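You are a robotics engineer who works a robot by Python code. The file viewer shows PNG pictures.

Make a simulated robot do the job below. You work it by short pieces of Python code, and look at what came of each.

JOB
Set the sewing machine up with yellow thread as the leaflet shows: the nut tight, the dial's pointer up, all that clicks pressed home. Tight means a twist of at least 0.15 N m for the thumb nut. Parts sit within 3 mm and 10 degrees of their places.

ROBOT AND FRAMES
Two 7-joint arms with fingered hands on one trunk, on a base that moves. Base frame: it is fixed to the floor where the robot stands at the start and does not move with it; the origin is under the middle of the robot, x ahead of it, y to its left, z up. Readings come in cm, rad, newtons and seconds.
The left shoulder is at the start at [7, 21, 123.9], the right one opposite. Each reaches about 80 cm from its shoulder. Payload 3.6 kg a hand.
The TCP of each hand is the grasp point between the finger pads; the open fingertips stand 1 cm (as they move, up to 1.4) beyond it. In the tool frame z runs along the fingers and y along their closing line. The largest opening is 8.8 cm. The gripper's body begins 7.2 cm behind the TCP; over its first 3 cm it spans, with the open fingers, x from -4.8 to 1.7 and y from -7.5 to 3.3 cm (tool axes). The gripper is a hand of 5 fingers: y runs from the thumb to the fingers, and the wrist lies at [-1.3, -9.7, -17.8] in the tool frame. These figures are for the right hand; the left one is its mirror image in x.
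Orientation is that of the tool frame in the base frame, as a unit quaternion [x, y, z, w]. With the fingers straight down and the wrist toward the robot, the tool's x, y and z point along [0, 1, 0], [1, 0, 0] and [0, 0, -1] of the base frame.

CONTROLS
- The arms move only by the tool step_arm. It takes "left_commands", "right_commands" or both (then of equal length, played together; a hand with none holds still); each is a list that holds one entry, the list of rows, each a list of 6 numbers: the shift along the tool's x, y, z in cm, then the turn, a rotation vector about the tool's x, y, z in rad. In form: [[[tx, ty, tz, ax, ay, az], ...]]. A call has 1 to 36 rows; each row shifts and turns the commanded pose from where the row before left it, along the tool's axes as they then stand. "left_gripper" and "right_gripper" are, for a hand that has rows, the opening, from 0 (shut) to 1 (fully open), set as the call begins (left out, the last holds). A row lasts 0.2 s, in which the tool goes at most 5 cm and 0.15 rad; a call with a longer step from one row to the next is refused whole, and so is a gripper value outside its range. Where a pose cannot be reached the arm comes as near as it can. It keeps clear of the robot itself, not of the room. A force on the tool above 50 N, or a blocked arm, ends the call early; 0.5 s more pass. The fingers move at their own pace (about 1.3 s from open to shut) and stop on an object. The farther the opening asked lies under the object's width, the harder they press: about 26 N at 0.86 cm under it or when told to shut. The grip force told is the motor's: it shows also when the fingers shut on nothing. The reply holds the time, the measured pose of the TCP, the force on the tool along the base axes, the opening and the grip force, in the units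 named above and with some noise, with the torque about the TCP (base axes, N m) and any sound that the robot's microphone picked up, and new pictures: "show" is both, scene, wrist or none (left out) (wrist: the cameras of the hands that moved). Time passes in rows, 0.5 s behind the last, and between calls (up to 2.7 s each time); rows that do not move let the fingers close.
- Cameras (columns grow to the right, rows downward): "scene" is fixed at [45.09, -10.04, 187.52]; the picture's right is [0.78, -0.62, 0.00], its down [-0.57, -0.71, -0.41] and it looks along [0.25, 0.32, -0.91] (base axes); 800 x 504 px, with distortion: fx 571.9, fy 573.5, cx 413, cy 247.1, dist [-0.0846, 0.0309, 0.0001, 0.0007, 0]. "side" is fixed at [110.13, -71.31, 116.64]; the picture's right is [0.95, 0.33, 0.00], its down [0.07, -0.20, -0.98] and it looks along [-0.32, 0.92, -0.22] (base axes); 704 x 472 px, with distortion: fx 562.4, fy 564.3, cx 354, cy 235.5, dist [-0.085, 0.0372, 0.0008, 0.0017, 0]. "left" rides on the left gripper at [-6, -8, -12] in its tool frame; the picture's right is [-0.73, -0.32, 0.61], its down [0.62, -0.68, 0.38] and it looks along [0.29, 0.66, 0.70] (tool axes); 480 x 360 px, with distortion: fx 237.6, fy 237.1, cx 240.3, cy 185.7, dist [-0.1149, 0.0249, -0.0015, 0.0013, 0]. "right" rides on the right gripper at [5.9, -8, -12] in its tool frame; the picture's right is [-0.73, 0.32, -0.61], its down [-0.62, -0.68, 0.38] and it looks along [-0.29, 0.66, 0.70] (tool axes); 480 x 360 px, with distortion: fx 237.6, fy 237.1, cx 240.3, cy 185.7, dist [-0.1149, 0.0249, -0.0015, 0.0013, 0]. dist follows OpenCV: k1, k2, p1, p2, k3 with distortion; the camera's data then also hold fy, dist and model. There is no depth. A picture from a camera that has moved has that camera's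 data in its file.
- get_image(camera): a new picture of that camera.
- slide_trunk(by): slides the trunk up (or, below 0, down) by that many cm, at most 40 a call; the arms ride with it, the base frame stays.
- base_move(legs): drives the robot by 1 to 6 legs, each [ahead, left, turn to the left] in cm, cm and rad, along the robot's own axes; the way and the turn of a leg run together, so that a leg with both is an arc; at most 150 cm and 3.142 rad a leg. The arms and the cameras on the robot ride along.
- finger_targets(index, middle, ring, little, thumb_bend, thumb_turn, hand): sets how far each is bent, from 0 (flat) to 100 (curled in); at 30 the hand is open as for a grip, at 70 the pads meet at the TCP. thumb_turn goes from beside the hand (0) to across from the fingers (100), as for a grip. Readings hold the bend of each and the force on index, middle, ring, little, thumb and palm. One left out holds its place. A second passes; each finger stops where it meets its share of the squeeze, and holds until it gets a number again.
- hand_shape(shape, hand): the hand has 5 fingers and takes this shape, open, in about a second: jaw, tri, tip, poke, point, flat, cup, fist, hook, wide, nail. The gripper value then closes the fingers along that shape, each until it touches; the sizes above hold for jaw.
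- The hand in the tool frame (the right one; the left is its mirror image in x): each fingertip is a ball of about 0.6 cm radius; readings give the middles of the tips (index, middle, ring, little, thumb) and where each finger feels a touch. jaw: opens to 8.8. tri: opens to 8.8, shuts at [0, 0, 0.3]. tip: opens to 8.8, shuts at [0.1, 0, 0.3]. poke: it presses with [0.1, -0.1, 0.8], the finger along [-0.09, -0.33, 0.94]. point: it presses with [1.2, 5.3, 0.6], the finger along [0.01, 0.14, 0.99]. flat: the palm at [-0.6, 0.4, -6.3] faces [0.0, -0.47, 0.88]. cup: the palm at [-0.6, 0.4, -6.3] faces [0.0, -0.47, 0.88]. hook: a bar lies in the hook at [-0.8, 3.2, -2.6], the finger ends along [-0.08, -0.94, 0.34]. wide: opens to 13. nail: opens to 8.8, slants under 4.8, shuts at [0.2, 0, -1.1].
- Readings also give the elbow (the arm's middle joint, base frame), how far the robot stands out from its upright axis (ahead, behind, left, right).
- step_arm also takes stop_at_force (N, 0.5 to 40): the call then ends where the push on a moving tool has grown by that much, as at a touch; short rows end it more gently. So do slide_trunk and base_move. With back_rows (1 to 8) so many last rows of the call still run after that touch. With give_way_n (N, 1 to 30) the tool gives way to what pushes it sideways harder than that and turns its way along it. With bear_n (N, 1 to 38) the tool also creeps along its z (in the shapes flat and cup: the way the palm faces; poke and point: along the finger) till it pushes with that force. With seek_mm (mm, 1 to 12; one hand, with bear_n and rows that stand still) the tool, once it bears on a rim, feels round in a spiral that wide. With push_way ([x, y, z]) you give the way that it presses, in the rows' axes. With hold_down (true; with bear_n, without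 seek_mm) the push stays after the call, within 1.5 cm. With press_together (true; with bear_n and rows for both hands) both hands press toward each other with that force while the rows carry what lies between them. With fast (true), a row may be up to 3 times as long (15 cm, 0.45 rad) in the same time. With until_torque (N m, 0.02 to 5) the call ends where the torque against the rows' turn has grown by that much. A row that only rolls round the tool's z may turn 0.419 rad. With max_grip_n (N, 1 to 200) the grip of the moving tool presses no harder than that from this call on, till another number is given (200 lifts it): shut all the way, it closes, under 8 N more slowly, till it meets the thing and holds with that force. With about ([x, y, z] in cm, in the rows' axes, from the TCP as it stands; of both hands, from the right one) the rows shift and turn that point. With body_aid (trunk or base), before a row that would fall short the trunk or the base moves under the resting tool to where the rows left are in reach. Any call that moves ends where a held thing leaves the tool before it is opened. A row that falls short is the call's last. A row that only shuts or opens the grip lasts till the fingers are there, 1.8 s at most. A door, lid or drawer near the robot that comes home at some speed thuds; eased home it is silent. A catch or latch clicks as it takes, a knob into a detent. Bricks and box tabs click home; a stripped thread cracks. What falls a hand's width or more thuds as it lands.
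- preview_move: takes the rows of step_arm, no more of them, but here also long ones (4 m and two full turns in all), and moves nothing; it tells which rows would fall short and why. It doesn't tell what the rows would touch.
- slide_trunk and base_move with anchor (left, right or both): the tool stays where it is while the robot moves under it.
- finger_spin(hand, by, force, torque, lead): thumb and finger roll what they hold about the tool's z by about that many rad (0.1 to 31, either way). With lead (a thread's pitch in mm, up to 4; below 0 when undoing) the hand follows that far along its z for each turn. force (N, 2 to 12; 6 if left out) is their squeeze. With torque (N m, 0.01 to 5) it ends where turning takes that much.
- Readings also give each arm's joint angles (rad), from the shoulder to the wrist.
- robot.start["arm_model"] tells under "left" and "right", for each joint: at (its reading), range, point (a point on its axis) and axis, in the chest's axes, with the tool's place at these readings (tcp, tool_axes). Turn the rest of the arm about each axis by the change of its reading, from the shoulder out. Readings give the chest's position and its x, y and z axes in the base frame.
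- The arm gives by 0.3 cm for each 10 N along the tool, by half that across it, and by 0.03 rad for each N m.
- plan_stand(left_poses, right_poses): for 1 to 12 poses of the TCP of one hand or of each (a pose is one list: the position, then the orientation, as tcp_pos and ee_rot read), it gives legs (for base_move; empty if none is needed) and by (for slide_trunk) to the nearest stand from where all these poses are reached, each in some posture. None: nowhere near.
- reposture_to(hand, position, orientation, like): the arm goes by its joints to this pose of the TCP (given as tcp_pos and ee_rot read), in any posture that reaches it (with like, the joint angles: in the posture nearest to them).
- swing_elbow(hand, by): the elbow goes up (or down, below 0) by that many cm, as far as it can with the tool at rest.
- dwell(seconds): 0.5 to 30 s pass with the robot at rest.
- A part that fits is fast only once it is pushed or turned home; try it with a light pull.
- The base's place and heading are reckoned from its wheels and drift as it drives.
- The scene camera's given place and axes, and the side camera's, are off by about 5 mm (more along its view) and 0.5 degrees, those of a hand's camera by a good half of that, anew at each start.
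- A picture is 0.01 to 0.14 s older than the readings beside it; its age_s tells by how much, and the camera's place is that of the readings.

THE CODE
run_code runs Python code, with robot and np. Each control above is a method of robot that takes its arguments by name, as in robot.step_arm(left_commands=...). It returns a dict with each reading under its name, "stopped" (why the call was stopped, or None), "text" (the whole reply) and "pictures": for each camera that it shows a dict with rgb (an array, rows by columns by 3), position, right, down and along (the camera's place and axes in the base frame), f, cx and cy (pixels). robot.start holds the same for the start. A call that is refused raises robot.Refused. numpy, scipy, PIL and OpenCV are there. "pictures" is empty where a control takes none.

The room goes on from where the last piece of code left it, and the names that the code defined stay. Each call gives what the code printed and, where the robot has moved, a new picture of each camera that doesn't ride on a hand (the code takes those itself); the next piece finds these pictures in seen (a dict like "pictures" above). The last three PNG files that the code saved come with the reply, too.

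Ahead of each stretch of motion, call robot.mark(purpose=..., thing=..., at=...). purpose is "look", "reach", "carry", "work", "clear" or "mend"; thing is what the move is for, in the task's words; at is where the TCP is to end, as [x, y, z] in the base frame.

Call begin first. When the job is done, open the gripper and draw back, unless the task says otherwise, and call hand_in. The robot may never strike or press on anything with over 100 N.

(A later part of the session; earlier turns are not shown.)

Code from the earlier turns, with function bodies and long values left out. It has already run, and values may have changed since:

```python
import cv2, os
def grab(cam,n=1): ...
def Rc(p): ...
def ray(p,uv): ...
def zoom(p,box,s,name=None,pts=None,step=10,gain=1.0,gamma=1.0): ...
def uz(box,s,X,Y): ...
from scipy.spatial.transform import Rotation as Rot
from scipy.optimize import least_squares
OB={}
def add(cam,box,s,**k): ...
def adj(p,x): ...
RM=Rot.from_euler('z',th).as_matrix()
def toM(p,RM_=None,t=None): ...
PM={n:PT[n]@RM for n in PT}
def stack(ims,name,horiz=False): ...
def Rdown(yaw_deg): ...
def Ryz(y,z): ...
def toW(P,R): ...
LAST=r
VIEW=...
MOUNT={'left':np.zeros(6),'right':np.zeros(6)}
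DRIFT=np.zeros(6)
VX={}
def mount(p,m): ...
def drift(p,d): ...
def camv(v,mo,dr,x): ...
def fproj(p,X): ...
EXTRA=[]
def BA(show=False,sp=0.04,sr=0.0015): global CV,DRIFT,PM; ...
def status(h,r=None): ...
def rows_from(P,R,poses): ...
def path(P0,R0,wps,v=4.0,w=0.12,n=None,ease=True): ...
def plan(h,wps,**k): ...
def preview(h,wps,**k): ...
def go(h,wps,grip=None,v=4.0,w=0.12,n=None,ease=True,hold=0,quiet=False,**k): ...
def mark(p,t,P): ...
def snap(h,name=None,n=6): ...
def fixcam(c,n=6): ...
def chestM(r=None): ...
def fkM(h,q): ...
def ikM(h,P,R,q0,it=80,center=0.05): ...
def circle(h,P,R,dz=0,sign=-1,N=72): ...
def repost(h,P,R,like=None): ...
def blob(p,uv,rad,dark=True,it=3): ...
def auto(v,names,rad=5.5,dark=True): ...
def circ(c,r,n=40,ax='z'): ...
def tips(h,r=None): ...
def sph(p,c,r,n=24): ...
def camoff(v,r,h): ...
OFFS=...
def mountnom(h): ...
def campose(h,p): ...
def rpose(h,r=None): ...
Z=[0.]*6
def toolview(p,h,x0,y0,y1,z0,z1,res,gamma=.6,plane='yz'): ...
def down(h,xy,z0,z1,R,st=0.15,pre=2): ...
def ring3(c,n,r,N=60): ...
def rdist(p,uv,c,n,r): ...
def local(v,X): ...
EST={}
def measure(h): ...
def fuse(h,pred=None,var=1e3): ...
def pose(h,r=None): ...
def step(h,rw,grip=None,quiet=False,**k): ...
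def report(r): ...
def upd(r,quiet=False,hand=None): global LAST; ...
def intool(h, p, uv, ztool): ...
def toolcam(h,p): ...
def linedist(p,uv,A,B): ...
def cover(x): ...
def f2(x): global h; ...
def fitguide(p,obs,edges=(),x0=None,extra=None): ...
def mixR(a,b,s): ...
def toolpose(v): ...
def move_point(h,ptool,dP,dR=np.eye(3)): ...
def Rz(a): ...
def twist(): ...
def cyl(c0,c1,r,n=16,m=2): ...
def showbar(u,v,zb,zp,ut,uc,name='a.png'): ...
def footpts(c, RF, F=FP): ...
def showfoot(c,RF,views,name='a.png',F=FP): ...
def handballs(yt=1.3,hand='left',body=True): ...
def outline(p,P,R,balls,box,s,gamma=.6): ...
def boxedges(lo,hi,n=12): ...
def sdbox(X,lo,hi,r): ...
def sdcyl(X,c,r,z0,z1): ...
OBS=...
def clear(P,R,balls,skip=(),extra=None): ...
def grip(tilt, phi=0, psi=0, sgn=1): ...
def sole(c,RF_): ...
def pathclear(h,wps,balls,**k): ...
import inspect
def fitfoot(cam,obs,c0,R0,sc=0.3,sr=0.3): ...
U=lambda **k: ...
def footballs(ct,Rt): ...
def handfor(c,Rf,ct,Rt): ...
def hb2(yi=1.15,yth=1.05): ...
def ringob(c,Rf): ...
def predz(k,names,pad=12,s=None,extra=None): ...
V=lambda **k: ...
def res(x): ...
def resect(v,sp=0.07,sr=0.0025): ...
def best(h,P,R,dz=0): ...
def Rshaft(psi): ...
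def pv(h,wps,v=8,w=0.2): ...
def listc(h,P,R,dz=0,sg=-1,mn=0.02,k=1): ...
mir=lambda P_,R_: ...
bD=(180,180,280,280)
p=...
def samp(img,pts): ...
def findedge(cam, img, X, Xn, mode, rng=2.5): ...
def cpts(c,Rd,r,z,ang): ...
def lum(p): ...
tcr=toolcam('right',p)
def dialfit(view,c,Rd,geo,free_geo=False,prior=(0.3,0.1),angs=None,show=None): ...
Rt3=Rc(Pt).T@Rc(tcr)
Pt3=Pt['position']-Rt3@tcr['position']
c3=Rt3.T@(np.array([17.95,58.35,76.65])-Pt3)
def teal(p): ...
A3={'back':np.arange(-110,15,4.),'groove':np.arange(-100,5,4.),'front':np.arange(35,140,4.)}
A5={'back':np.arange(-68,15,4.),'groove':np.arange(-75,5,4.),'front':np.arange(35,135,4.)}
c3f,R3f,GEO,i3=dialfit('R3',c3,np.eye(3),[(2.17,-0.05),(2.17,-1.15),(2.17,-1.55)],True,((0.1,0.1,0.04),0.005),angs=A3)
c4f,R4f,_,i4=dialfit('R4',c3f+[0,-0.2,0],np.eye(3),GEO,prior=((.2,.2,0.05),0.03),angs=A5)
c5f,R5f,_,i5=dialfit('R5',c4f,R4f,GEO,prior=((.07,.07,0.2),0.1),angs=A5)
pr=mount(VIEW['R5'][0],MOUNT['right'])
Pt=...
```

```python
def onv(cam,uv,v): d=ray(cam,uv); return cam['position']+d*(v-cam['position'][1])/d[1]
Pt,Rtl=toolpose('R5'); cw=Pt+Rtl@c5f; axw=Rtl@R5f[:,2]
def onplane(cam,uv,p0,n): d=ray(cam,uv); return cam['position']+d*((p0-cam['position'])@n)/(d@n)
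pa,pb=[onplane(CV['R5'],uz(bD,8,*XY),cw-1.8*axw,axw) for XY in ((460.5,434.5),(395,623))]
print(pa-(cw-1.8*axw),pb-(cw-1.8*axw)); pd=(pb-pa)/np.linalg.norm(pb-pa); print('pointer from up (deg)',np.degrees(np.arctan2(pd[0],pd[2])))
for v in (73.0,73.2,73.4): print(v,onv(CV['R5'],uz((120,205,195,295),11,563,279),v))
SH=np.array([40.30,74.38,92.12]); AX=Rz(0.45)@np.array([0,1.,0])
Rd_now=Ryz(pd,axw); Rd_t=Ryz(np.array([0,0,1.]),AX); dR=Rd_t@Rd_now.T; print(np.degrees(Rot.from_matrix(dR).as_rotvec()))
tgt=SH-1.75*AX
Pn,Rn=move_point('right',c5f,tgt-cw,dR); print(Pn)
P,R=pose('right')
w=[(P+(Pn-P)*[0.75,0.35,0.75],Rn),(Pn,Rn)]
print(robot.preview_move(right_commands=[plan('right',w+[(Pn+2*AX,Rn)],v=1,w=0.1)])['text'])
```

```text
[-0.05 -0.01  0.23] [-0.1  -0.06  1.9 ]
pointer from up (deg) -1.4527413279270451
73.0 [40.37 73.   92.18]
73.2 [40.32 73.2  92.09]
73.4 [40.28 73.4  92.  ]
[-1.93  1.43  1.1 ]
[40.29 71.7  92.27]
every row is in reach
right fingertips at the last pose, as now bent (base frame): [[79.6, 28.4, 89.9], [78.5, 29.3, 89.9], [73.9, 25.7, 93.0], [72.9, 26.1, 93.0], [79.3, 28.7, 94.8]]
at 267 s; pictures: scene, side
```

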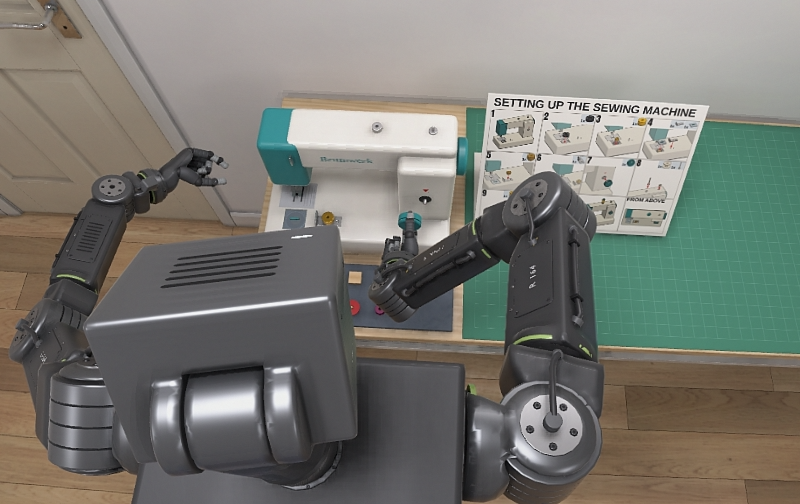

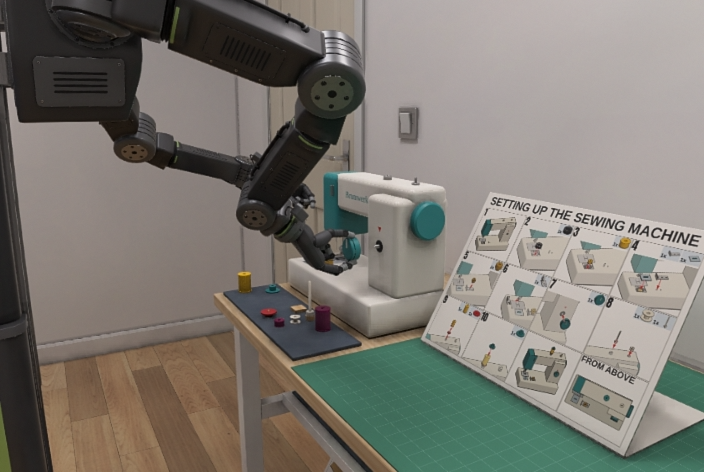

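```python
mark('carry','dial',Pn)
r=go('right',w,v=1.0,hold=1)
p=snap('right','R6',n=8)
off=lambda cam:None
for n,uv,rad in (('pspool',None,7),('wbob',None,6),('pbob',None,7)):
    g=fproj(camv('R6',MOUNT,DRIFT,VX['R5']),PM[n]); print(n,g)
    if 8<g[0]<472 and 8<g[1]<352: OB[n]['R6']=blob(p,g,rad); print('  ',np.array(OB[n]['R6'])-g)
cam=camv('R6',MOUNT,DRIFT,VX['R5'])
zoom(p,(0,0,480,360),2.5,'a.png',step=20,pts=fproj(cam,np.array([PM[n] for n in ('disc','tri','pspool','pintop','matBR','wbob','pbob')])))
c6f,R6f,_,i6=dialfit('R6',c5f,R5f,GEO,prior=((.07,.07,0.07),0.03),angs=A5)
zoom(p,(160,190,280,310),8,'b.png',step=10,gamma=.8)
sc=fixcam('scene'); sd=fixcam('side'); ims=[]
dl=np.r_[circ(tgt-1.6*AX,2.17,ax='v'),circ(tgt,2.17,ax='v')]
for cam in (sc,sd):
    c=fproj(cam,tgt).astype(int); b=(c[0]-25,c[1]-25,c[0]+25,c[1]+25)
    ims.append(zoom(cam,b,14,step=10,pts=fproj(cam,np.r_[dl,[PM['tri']]])))
stack(ims,'c.png',True)
```

```text
right P [40.32 71.73 92.29] y [-0.037, -0.032, -0.999] z [-0.019, 0.999, -0.031] F [-0.31 -0.41  0.5 ] M [ 0.03 -0.    0.02] w 3.57 grip 8.3 ff [3.3, 4.8, 0.0, 0.0, 7.0, 0.0] q [1.26, 0.39, -2.23, 1.79, 0.04, -1.23, -0.96]
  t=268.3 stopped: None []
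  meas-pred [0.04 0.05 0.03]
pspool [359.02 104.94]
   [-1.54 -0.86]
wbob [422.96 117.09]
   [-0.94 -0.73]
pbob [465.26  92.66]
   [-0.84 -0.93]
R6 c [-0.21 -0.25  1.07] tilt [0.1  0.02] rms 0.15 sd [0.01 0.03 0.04 0.01 0.01]
at 268 s; pictures: scene, side, a.png, b.png, c.png
```

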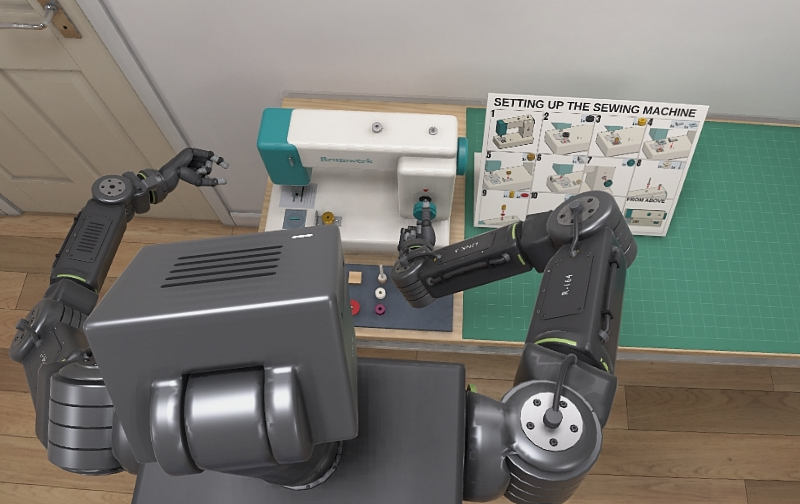

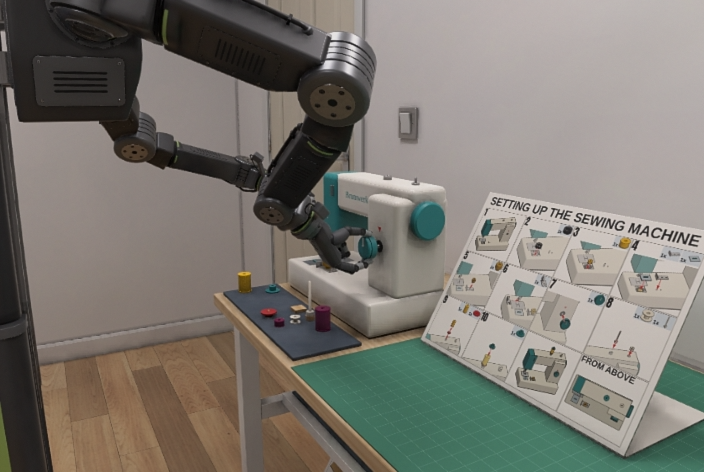

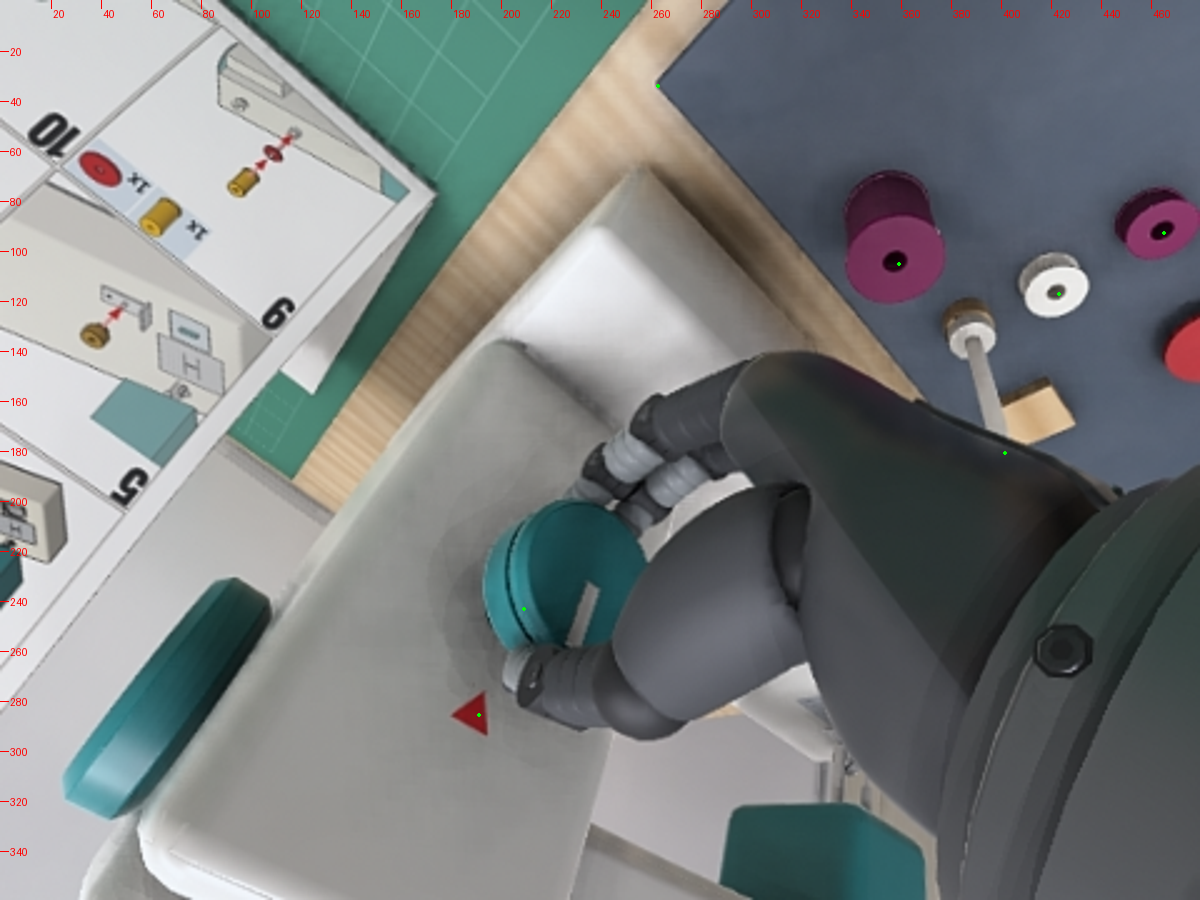

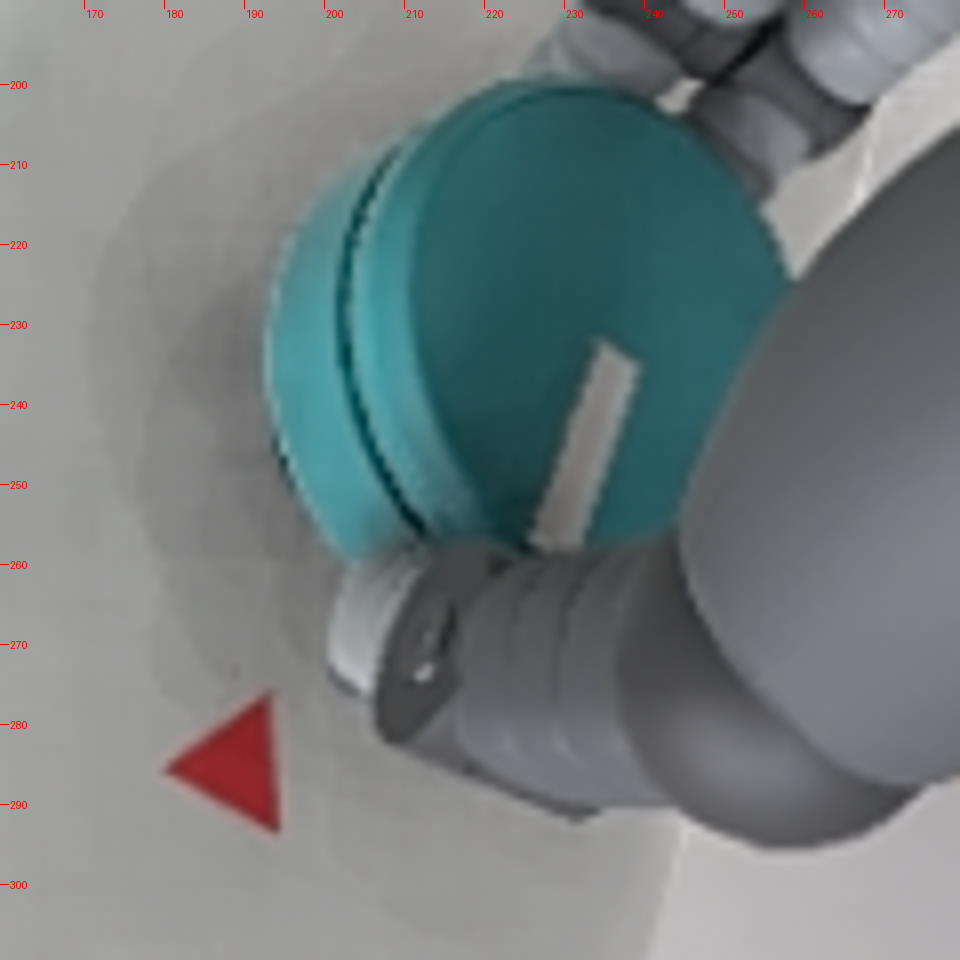

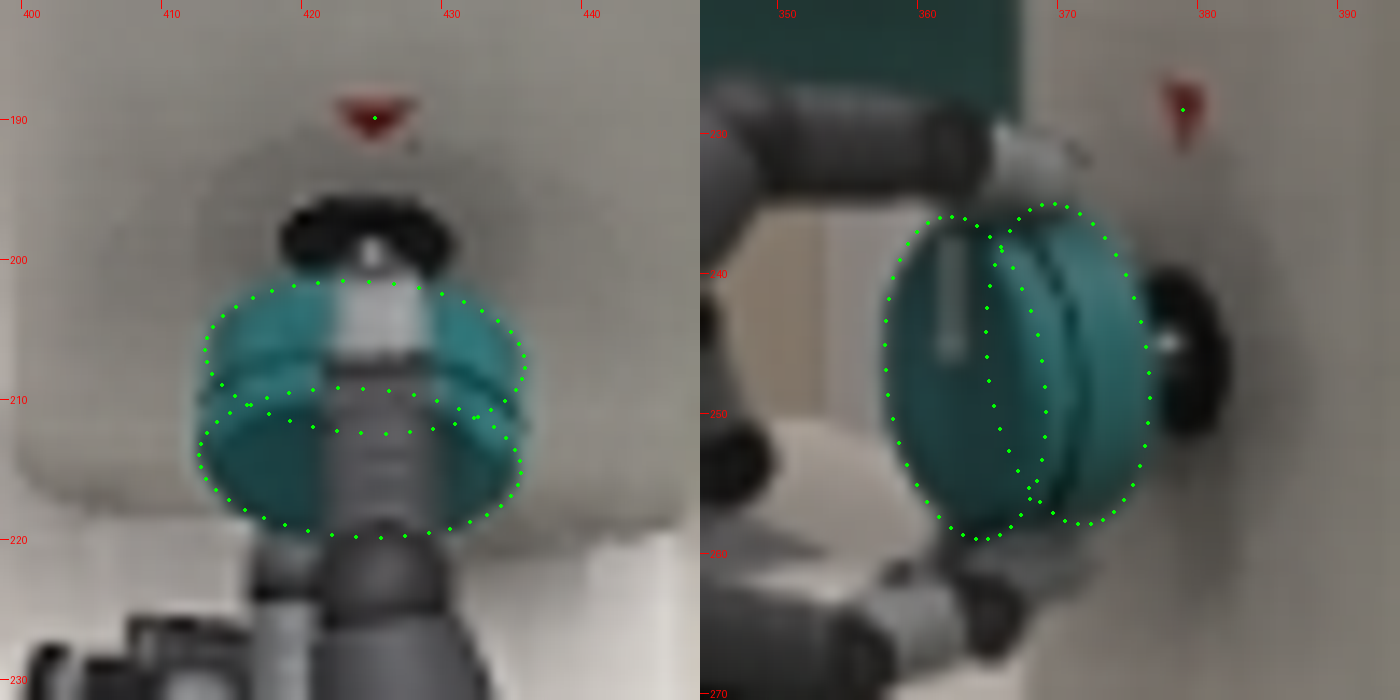

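```python
add('R6',(160,190,280,310),8,tri=((162+271+279)/3,(768+688+835)/3))
resect('R6',sp=0.4,sr=0.0025); Pt,Rtl=toolpose('R6'); cw=Pt+Rtl@c6f; print(cw,tgt,Rtl@R6f[:,2])
e=tgt-cw; e[1]=0; print(e)
P0,R0=pose('right'); ax=R0.T@AX
corr=R0.T@(e*0.6)
rows=[list(ax*0.3+corr)+[0,0,0]]+[list(ax*0.15)+[0,0,0]]*12
mark('work','dial',P0+1.75*AX)
r=step('right',rows,stop_at_force=2.5)
print(pose('right')[0]-P0)
p=snap('right','R7',n=6)
zoom(p,(160,190,280,310),8,'b.png',step=10,gamma=.8)
def showdial(back,name='c.png'):
    sc=fixcam('scene'); sd=fixcam('side'); ims=[]
    dl=np.r_[circ(back-1.6*AX,2.17,ax='v'),circ(back,2.17,ax='v')]
    for cam in (sc,sd):
        c=fproj(cam,back).astype(int); b=(c[0]-25,c[1]-25,c[0]+25,c[1]+25)
        ims.append(zoom(cam,b,14,step=10,pts=fproj(cam,np.r_[dl,[PM['tri']]])))
    stack(ims,name,True)
showdial(SH-0.05*AX)
```

```text
R6 [ 0.17 -0.32 -0.28 -0.04  0.03 -0.03] rms 0.08 []
[40.32 72.59 92.21] [40.31 72.63 92.12] [-0.    1.    0.01]
[-0.    0.   -0.09]
right P [40.32 73.38 92.22] y [-0.039, -0.026, -0.999] z [-0.02, 0.999, -0.025] F [ 0.55 -0.32  1.2 ] M [0.11 0.01 0.  ] w 3.56 grip 12.3 ff [4.4, 5.5, 0.0, 0.0, 11.0, 0.1] q [1.26, 0.39, -2.22, 1.74, 0.05, -1.19, -0.97]
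  t=271.4 stopped: stopped in row 13 (right hand): the force on the tool changed by as much as was asked; the commanded pose now lies on the row's line, as far along as the tool got ['heard: snap']
  meas-pred [ 0.03 -0.44 -0.02]
[ 0.01  1.66 -0.07]
at 271 s; pictures: scene, side, b.png, c.png
```

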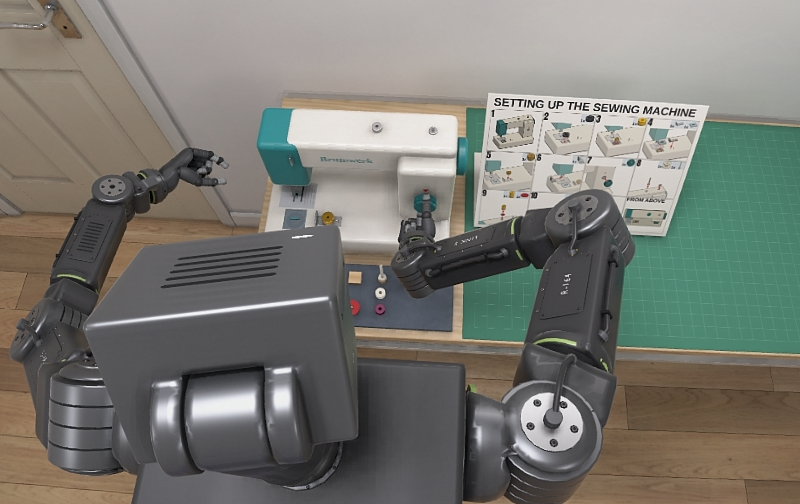

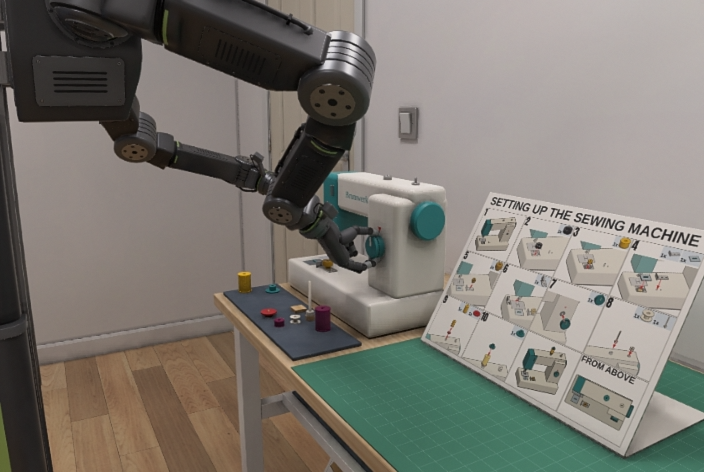

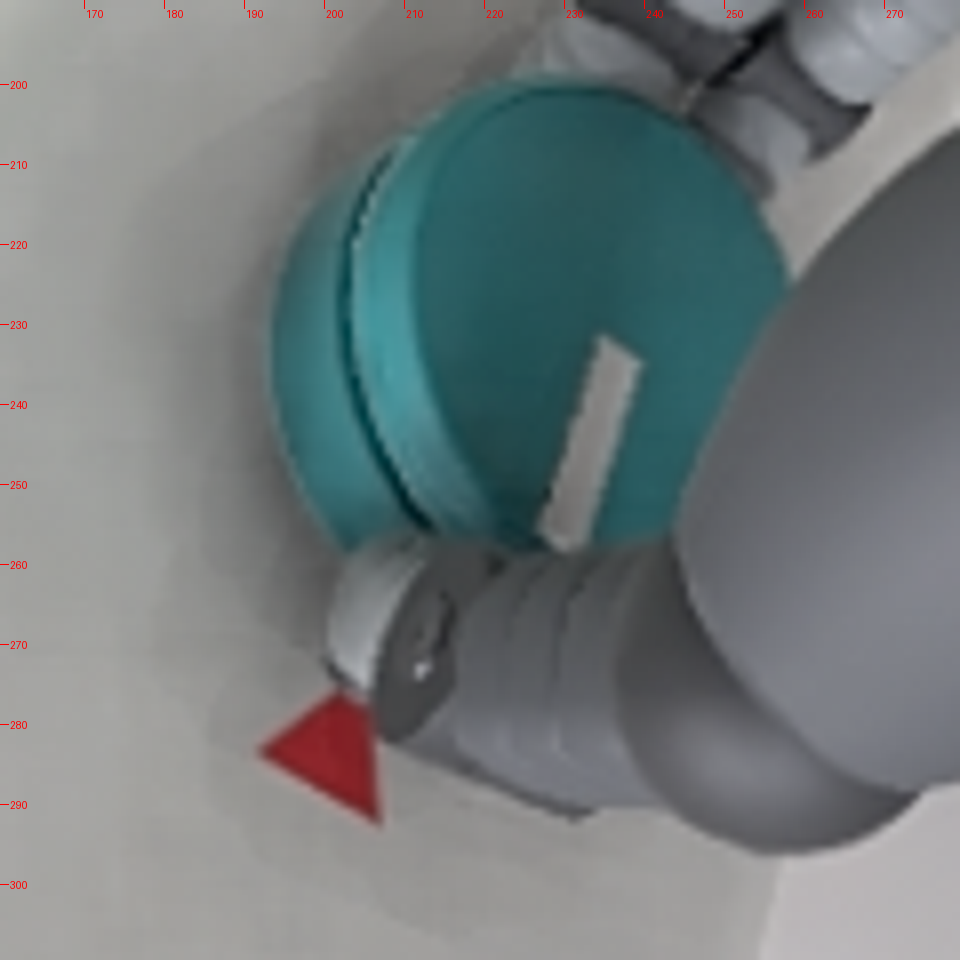

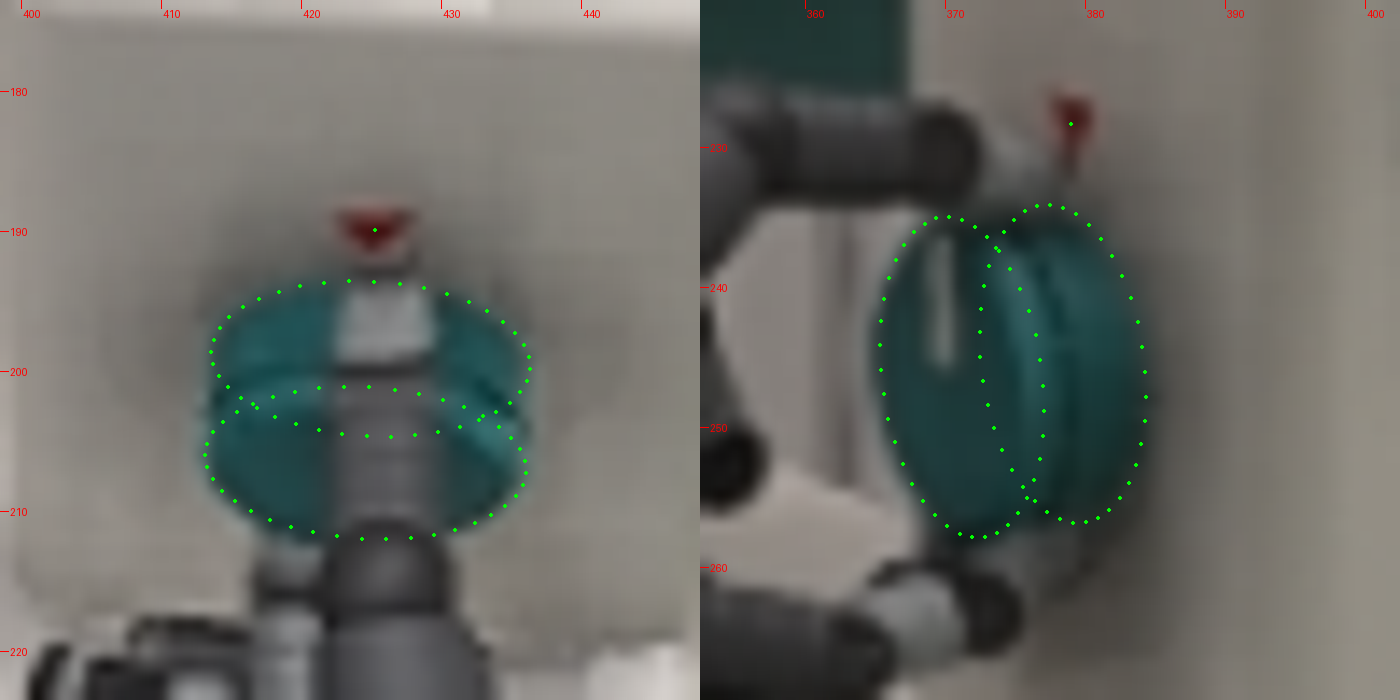

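```python
P1,R0=pose('right'); ax=R0.T@AX
mark('work','dial',P1)
r=step('right',[Z]*5,bear_n=8,push_way=[float(a) for a in ax])
print(pose('right')[0]-P1,'mean F',RM.T@np.array(r['right_mean force']))
P2,R0=pose('right')
r=step('right',[list(-ax*0.17)+[0,0,0]]*3+[Z]*2)
print(pose('right')[0]-P1,'mean F',RM.T@np.array(r['right_mean force']))
showdial(SH-0.05*AX)
```

```text
right P [40.19 73.55 92.24] y [-0.037, -0.028, -0.999] z [-0.02, 0.999, -0.027] F [ 0.89 -8.56  1.9 ] M [ 0.08 -0.01 -0.02] w 3.62 grip 12.2 ff [4.5, 6.0, 0.0, 0.1, 11.8, 0.0] q [1.26, 0.38, -2.22, 1.72, 0.06, -1.18, -0.98]
  t=272.6 stopped: None []
  meas-pred [-0.13  0.17  0.02]
[-0.13  0.17  0.02] mean F [ 1.69 -4.95  2.04]
right P [40.25 73.47 92.28] y [-0.037, -0.027, -0.999] z [-0.02, 0.999, -0.026] F [ 0.86  0.09 -0.5 ] M [ 0.02  0.03 -0.01] w 3.66 grip 8.2 ff [3.4, 5.1, 0.0, 0.0, 8.2, 0.0] q [1.26, 0.39, -2.22, 1.74, 0.05, -1.19, -0.98]
  t=273.6 stopped: None []
  meas-pred [0.05 0.43 0.04]
[-0.08  0.09  0.06] mean F [ 0.36 -0.44 -0.08]
at 274 s; pictures: scene, side, c.png
```

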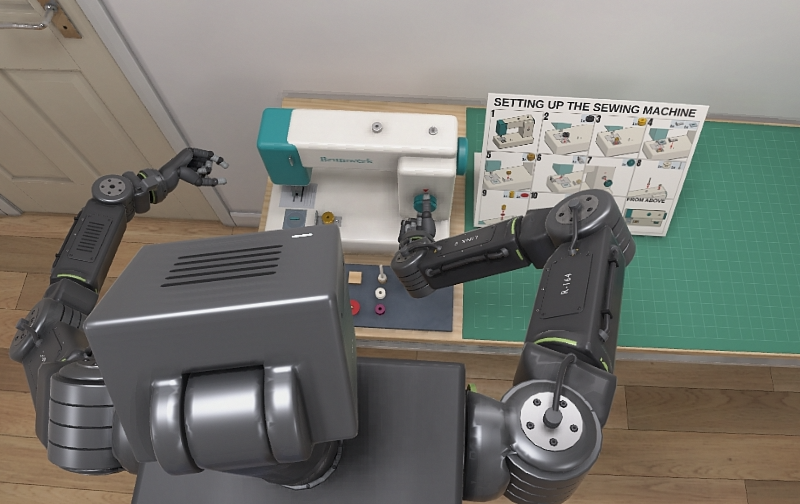

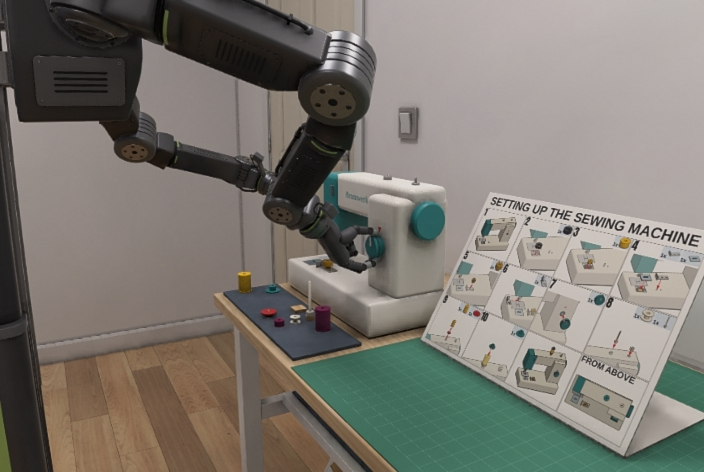

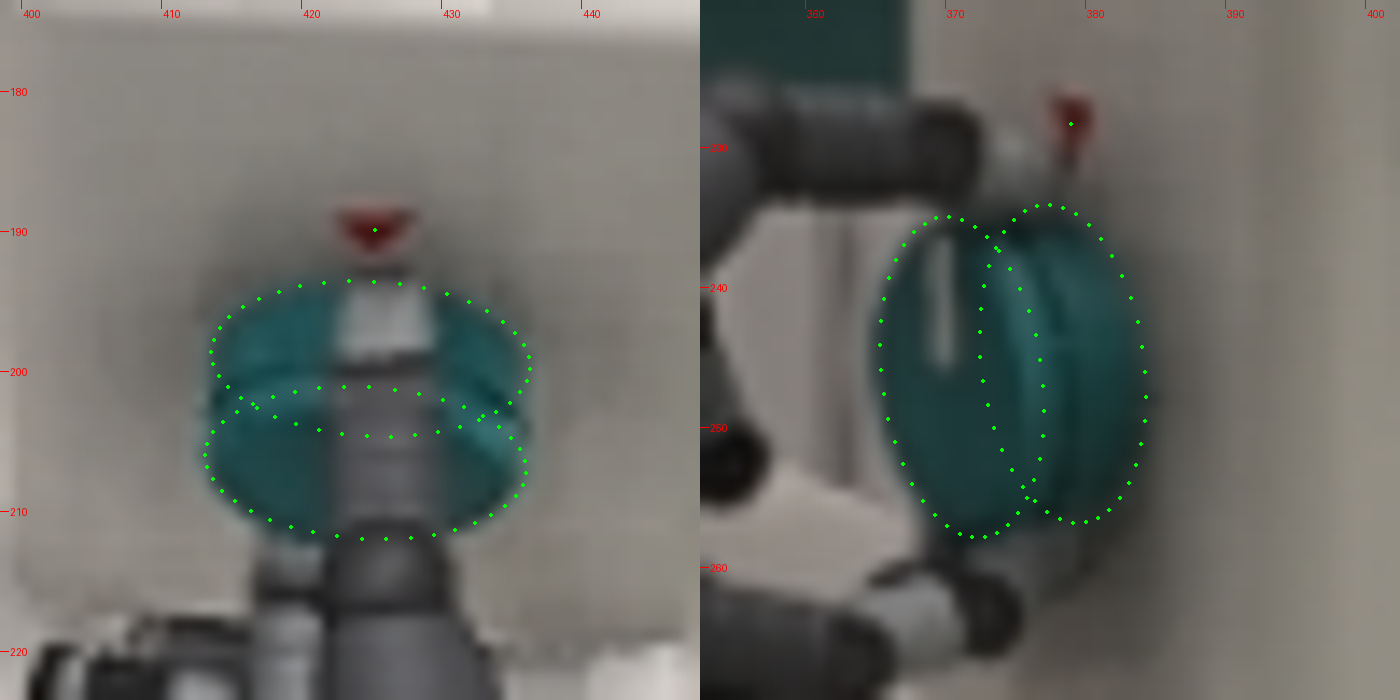

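```python
r=step('right',[list(-ax*0.1)+[0,0,0]]*2+[Z]*2)
print(pose('right')[0]-P1,'mean F',RM.T@np.array(r['right_mean force']))
showdial(SH-0.05*AX)
```

```text
right P [40.28 73.32 92.26] y [-0.039, -0.031, -0.999] z [-0.019, 0.999, -0.03] F [1.09 2.7  1.2 ] M [0.07 0.06 0.  ] w 3.57 grip 11.9 ff [4.3, 5.3, 0.1, 0.0, 10.4, 0.0] q [1.26, 0.39, -2.21, 1.74, 0.06, -1.19, -0.98]
  t=274.7 stopped: None []
  meas-pred [ 0.05  0.09 -0.03]
[-0.05 -0.06  0.05] mean F [1.64 3.19 1.37]
at 275 s; pictures: scene, side, c.png
```

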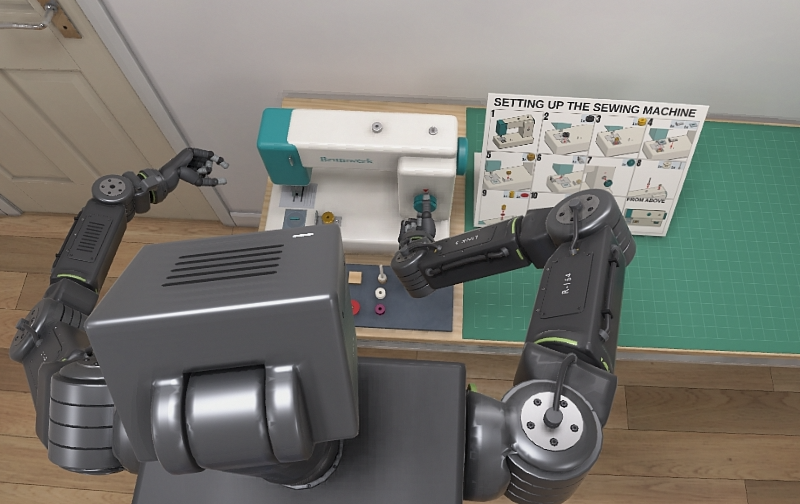

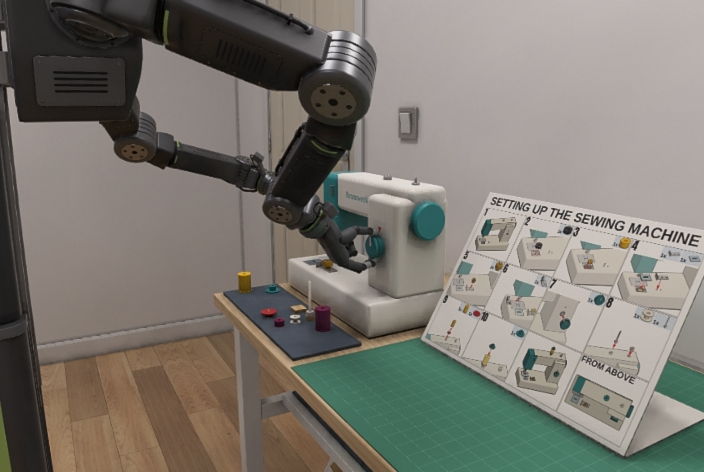

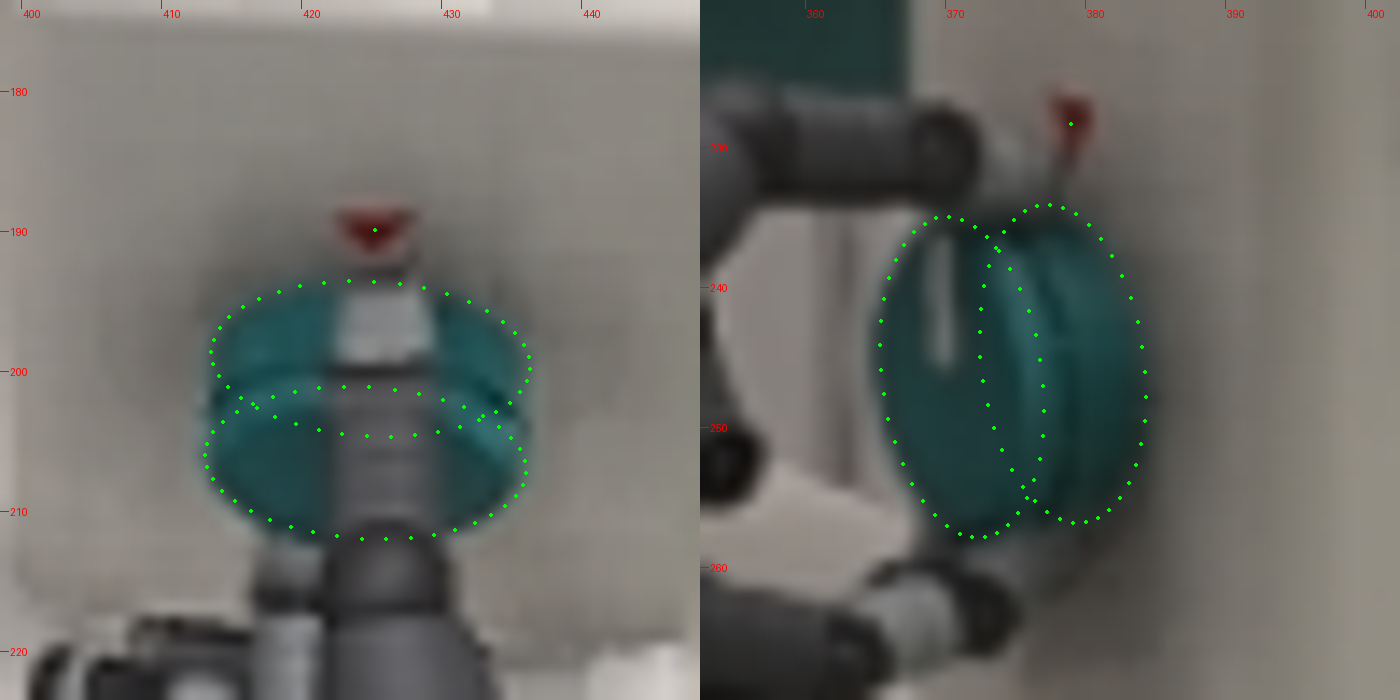

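```python
tc_old=toolcam('right',VIEW['R6'][0])
incam=lambda c:Rc(tc_old)@(np.array(c)-tc_old['position'])
d3,d4,d6=incam(c3f),incam(c4f-[0,0,0.9]),incam(c6f-R6f[:,2]*0.9)
vs=['R2','R3','R5','R6']
def tcam(m):
    t,Rm=mountnom('right'); q=dict(VIEW['R6'][0]); q['position']=t; q['right'],q['down'],q['along']=Rm; return mount(q,m)
def res(x):
    m=x[:6]; W=x[6:9]; r=[m/np.array([.25]*3+[.005]*3),W/0.15]
    for i,v in enumerate(vs):
        xv=x[9+6*i:15+6*i]; r.append(xv/np.array([.06]*3+[.0015]*3))
        cam=adj(mount(VIEW[v][0],m),xv+np.r_[W,0,0,0]); ns=[n for n in OB if v in OB[n]]
        if ns: r.append(((fproj(cam,np.array([PM[n] for n in ns]))-np.array([OB[n][v] for n in ns]))/0.45).ravel())
        if v=='R3': r.append((cam['position']+d3@Rc(cam)-[17.95,58.35,76.65])/0.05)
    t=tcam(m)
    for d in (d4,d6): r.append(((t['position']+d@Rc(t))[:2]-[0.1,-0.03])/np.array([0.15,0.1]))
    return np.concatenate(r)
s=least_squares(res,np.r_[MOUNT['right'],np.zeros(3+6*len(vs))],x_scale='jac'); x=s.x; k=np.array([1,1,1,57.3,57.3,57.3])
print(s.cost,'mount',x[:6]*k,'old',MOUNT['right']*k,'W',x[6:9]); print([ (x[9+6*i:15+6*i]*k).round(2).tolist() for i in range(len(vs))])
t=tcam(x[:6]); print('camera in tool',t['position'],tc_old['position'],'dial',t['position']+d4@Rc(t),t['position']+d6@Rc(t))
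XS=x
```

```text
9.595824644282047 mount [ 0.27 -0.22 -0.06 -0.05  0.22 -0.25] old [ 0.28  0.06 -0.03  0.02  0.15 -0.28] W [ 0.1  -0.14 -0.14]
[[0.04, 0.01, -0.03, -0.02, -0.04, 0.04], [-0.01, 0.02, 0.0, 0.01, 0.0, 0.0], [0.05, -0.01, 0.01, -0.0, 0.01, -0.01], [-0.06, -0.04, 0.0, -0.02, 0.04, 0.02]]
camera in tool [  5.91  -7.81 -12.29] [  5.72  -7.97 -12.16] dial [-0.06  0.02  0.13] [-0.06 -0.07  0.04]
at 275 s; pictures: none, as the robot has not moved
```

```python
WOFF={'left':np.zeros(3),'right':XS[6:9].copy()}; MOUNT['right']=XS[:6].copy()
for v,(pp,kind) in list(VIEW.items()):
    if kind.startswith('right'): pp['position']=np.array(pp['position'])+WOFF['right']
def rpose(h,r=None):
    r=r or LAST
    return np.array(r[h+'_tcp_pos'])@RM+WOFF[h], RM.T@Rot.from_quat(r[h+'_ee_rot']).as_matrix()
def measure(h):
    p=toM(robot.get_image(camera=h)['pictures'][h]); p['position']=p['position']+WOFF[h]; P1,R1=rpose(h)
    OFFS[h].append(((p['position']-P1)@R1,Rot.from_matrix(Rc(p)@R1).as_rotvec().tolist()))
    P2,R2=campose(h,p)
    return (P1+P2)/2,Rot.from_matrix([R1,R2]).mean().as_matrix()
def snap(h,name=None,n=6):
    p=toM(grab(h,n)); p['position']=p['position']+WOFF[h]
    if name: VIEW[name]=(p,h)
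    return mount(p,MOUNT[h])
e=EST['right']; EST['right']=(e[0]+WOFF['right'],e[1],e[2])
for i,v in enumerate(vs): VX[v]=XS[9+6*i:15+6*i]; CV[v]=camv(v,MOUNT,DRIFT,VX[v])
tcr=toolcam('right',VIEW['R6'][0])
PIN=PM['pintop']; print(PIN)
ims=[]
for v in ('L31','L30','L37','R6'):
    q=fproj(CV[v],np.array([[PIN[0],PIN[1],76.6],[PIN[0],PIN[1],80]])); c=q.mean(0).astype(int); b=(c[0]-25,c[1]-25,c[0]+25,c[1]+25)
    pts_=np.r_[circ((PIN[0],PIN[1],78.3),0.8,16),circ((PIN[0],PIN[1],77.8),0.8,16),circ((PIN[0],PIN[1],76.65),0.8,16),circ((PIN[0],PIN[1],80),0.28,8)]
    ims.append(stack([zoom(CV[v],b,8,step=10),zoom(CV[v],b,8,step=10,pts=fproj(CV[v],pts_))],None))
stack(ims,'a.png',True)
sd=fixcam('side',10); zoom(sd,(585,310,675,390),10,'b.png',step=10)
stack([zoom(sd,(370,160,440,200),12,step=10),zoom(sd,(280,270,350,335),12,step=10)],'c.png')
```

```text
[32.33 63.37 84.66]
at 275 s; pictures: a.png, b.png, c.png
```

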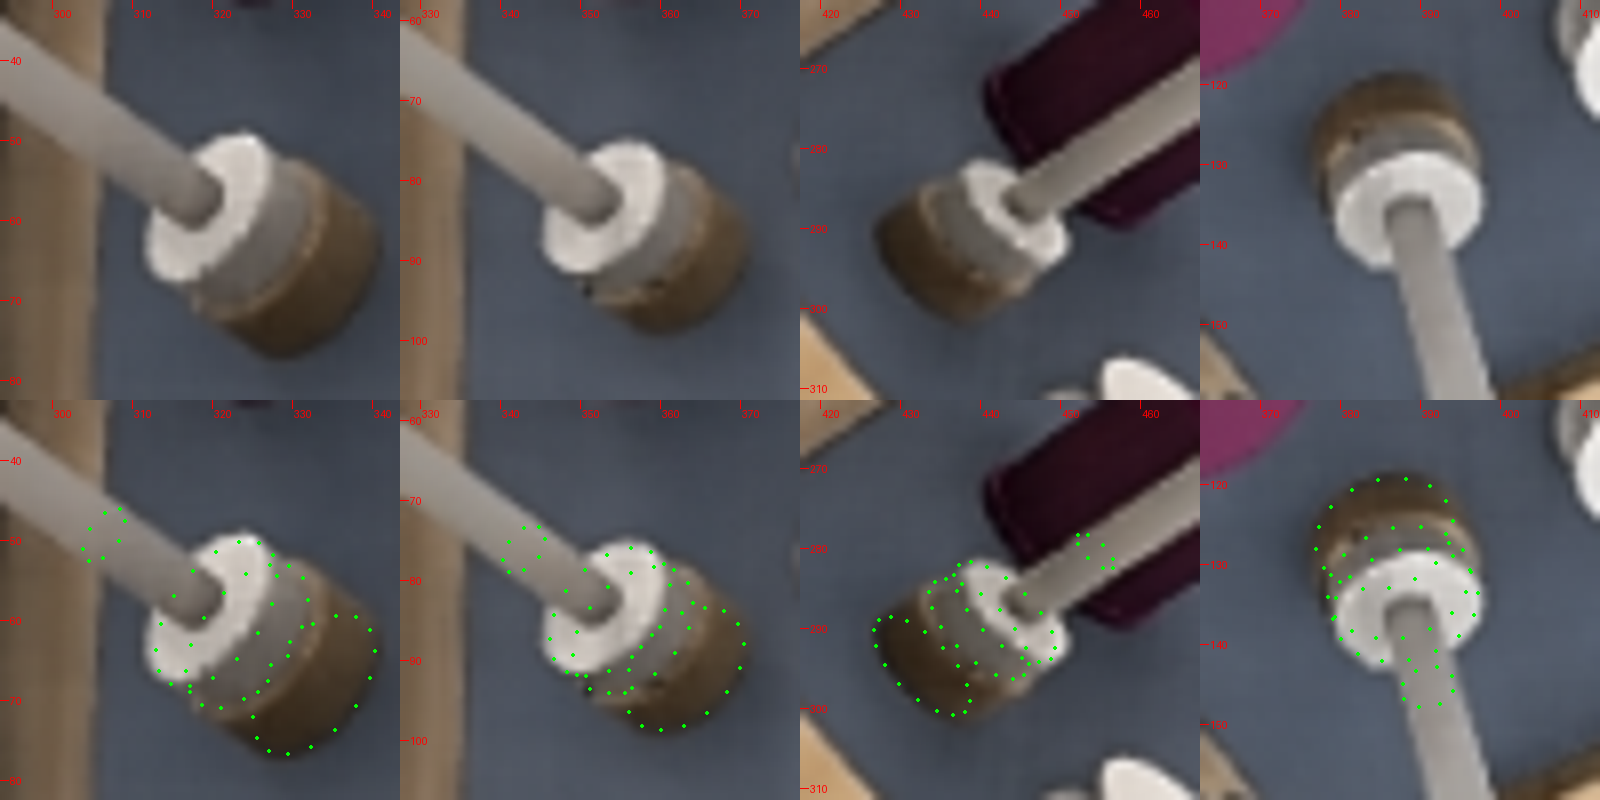

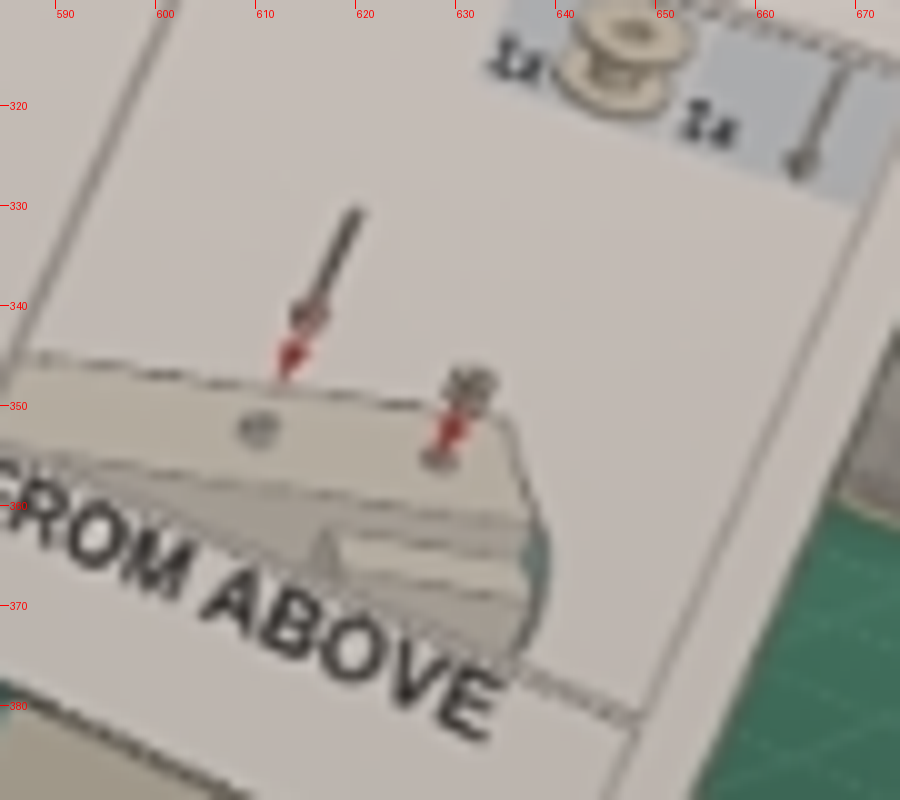

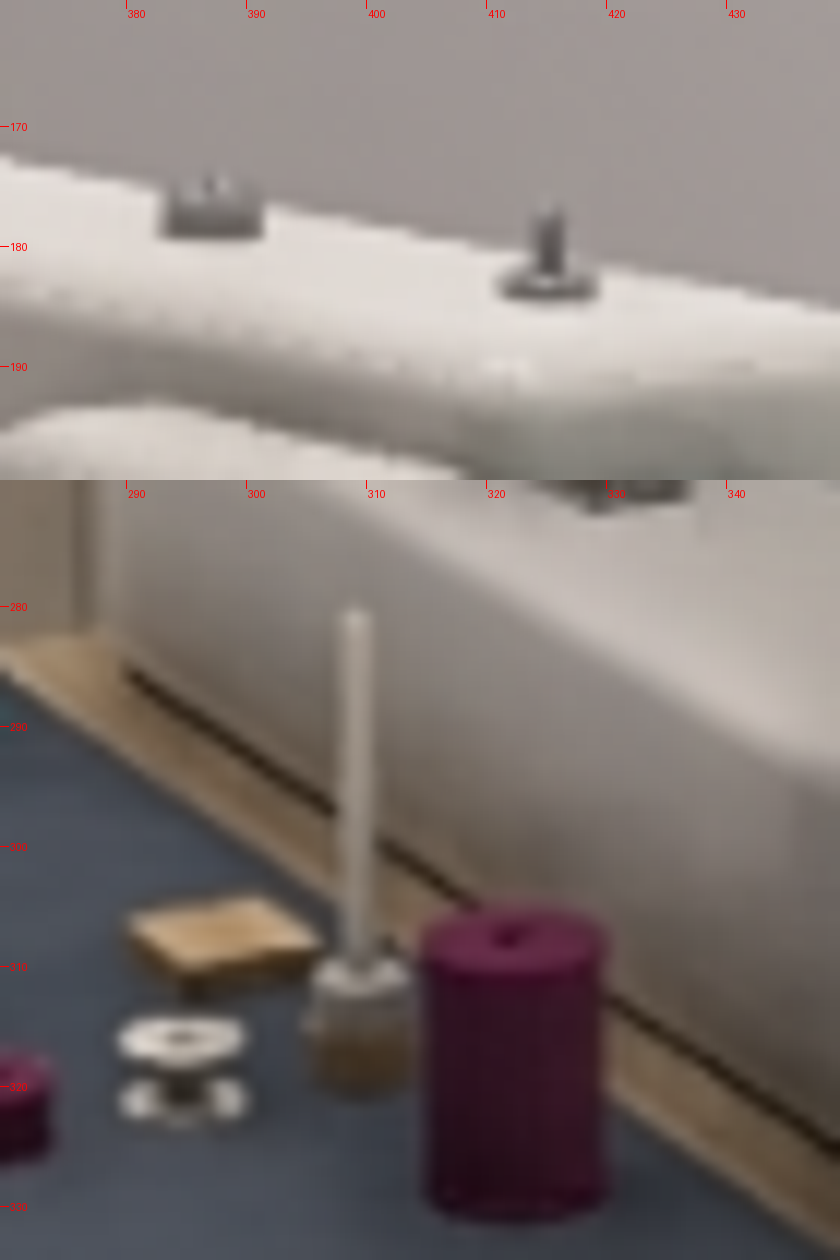

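```python
RP=Rdown(125); PIN=np.array([32.33,63.36,84.68])
P,R=pose('right')
HP=np.array([PIN[0],PIN[1],87.3])
w=[(P-2.6*AX,R),((38.2,68.3,92.6),mixR(R,RP,0.22)),((34.3,65.0,91.5),mixR(R,RP,0.7)),(HP,RP)]
print(np.degrees(Rot.from_matrix(R.T@RP).magnitude()))
OBS['dialm']=lambda X:sdbox(X,(38.1,72.5,89.9),(42.5,74.4,94.3),.3)
Bo=handballs(3.6,'right')
ps=path(P,R,w,v=0.7,w=0.06,ease=False); print([(round(float(clear(a,b,Bo,skip=('dial','mat'))[0]),1),clear(a,b,Bo,skip=('dial','mat'))[1]) for a,b in ps[::3]])
print(pv('right',w+[(HP-[0,0,7],RP)],3,0.14))
```

```text
154.28285814590268
[(0.7, 'col'), (1.6, 'dialm'), (2.2, 'dialm'), (2.8, 'dialm'), (3.2, 'dialm'), (3.7, 'dialm'), (4.3, 'dialm'), (4.9, 'dialm'), (5.3, 'pin'), (5.4, 'pin'), (5.4, 'pin'), (5.5, 'pin'), (5.5, 'pin'), (5.2, 'pin'), (4.6, 'pin'), (3.9, 'pin'), (3.3, 'pin')]
(25, 'every row is in reach')
at 275 s; pictures: scene, side
```

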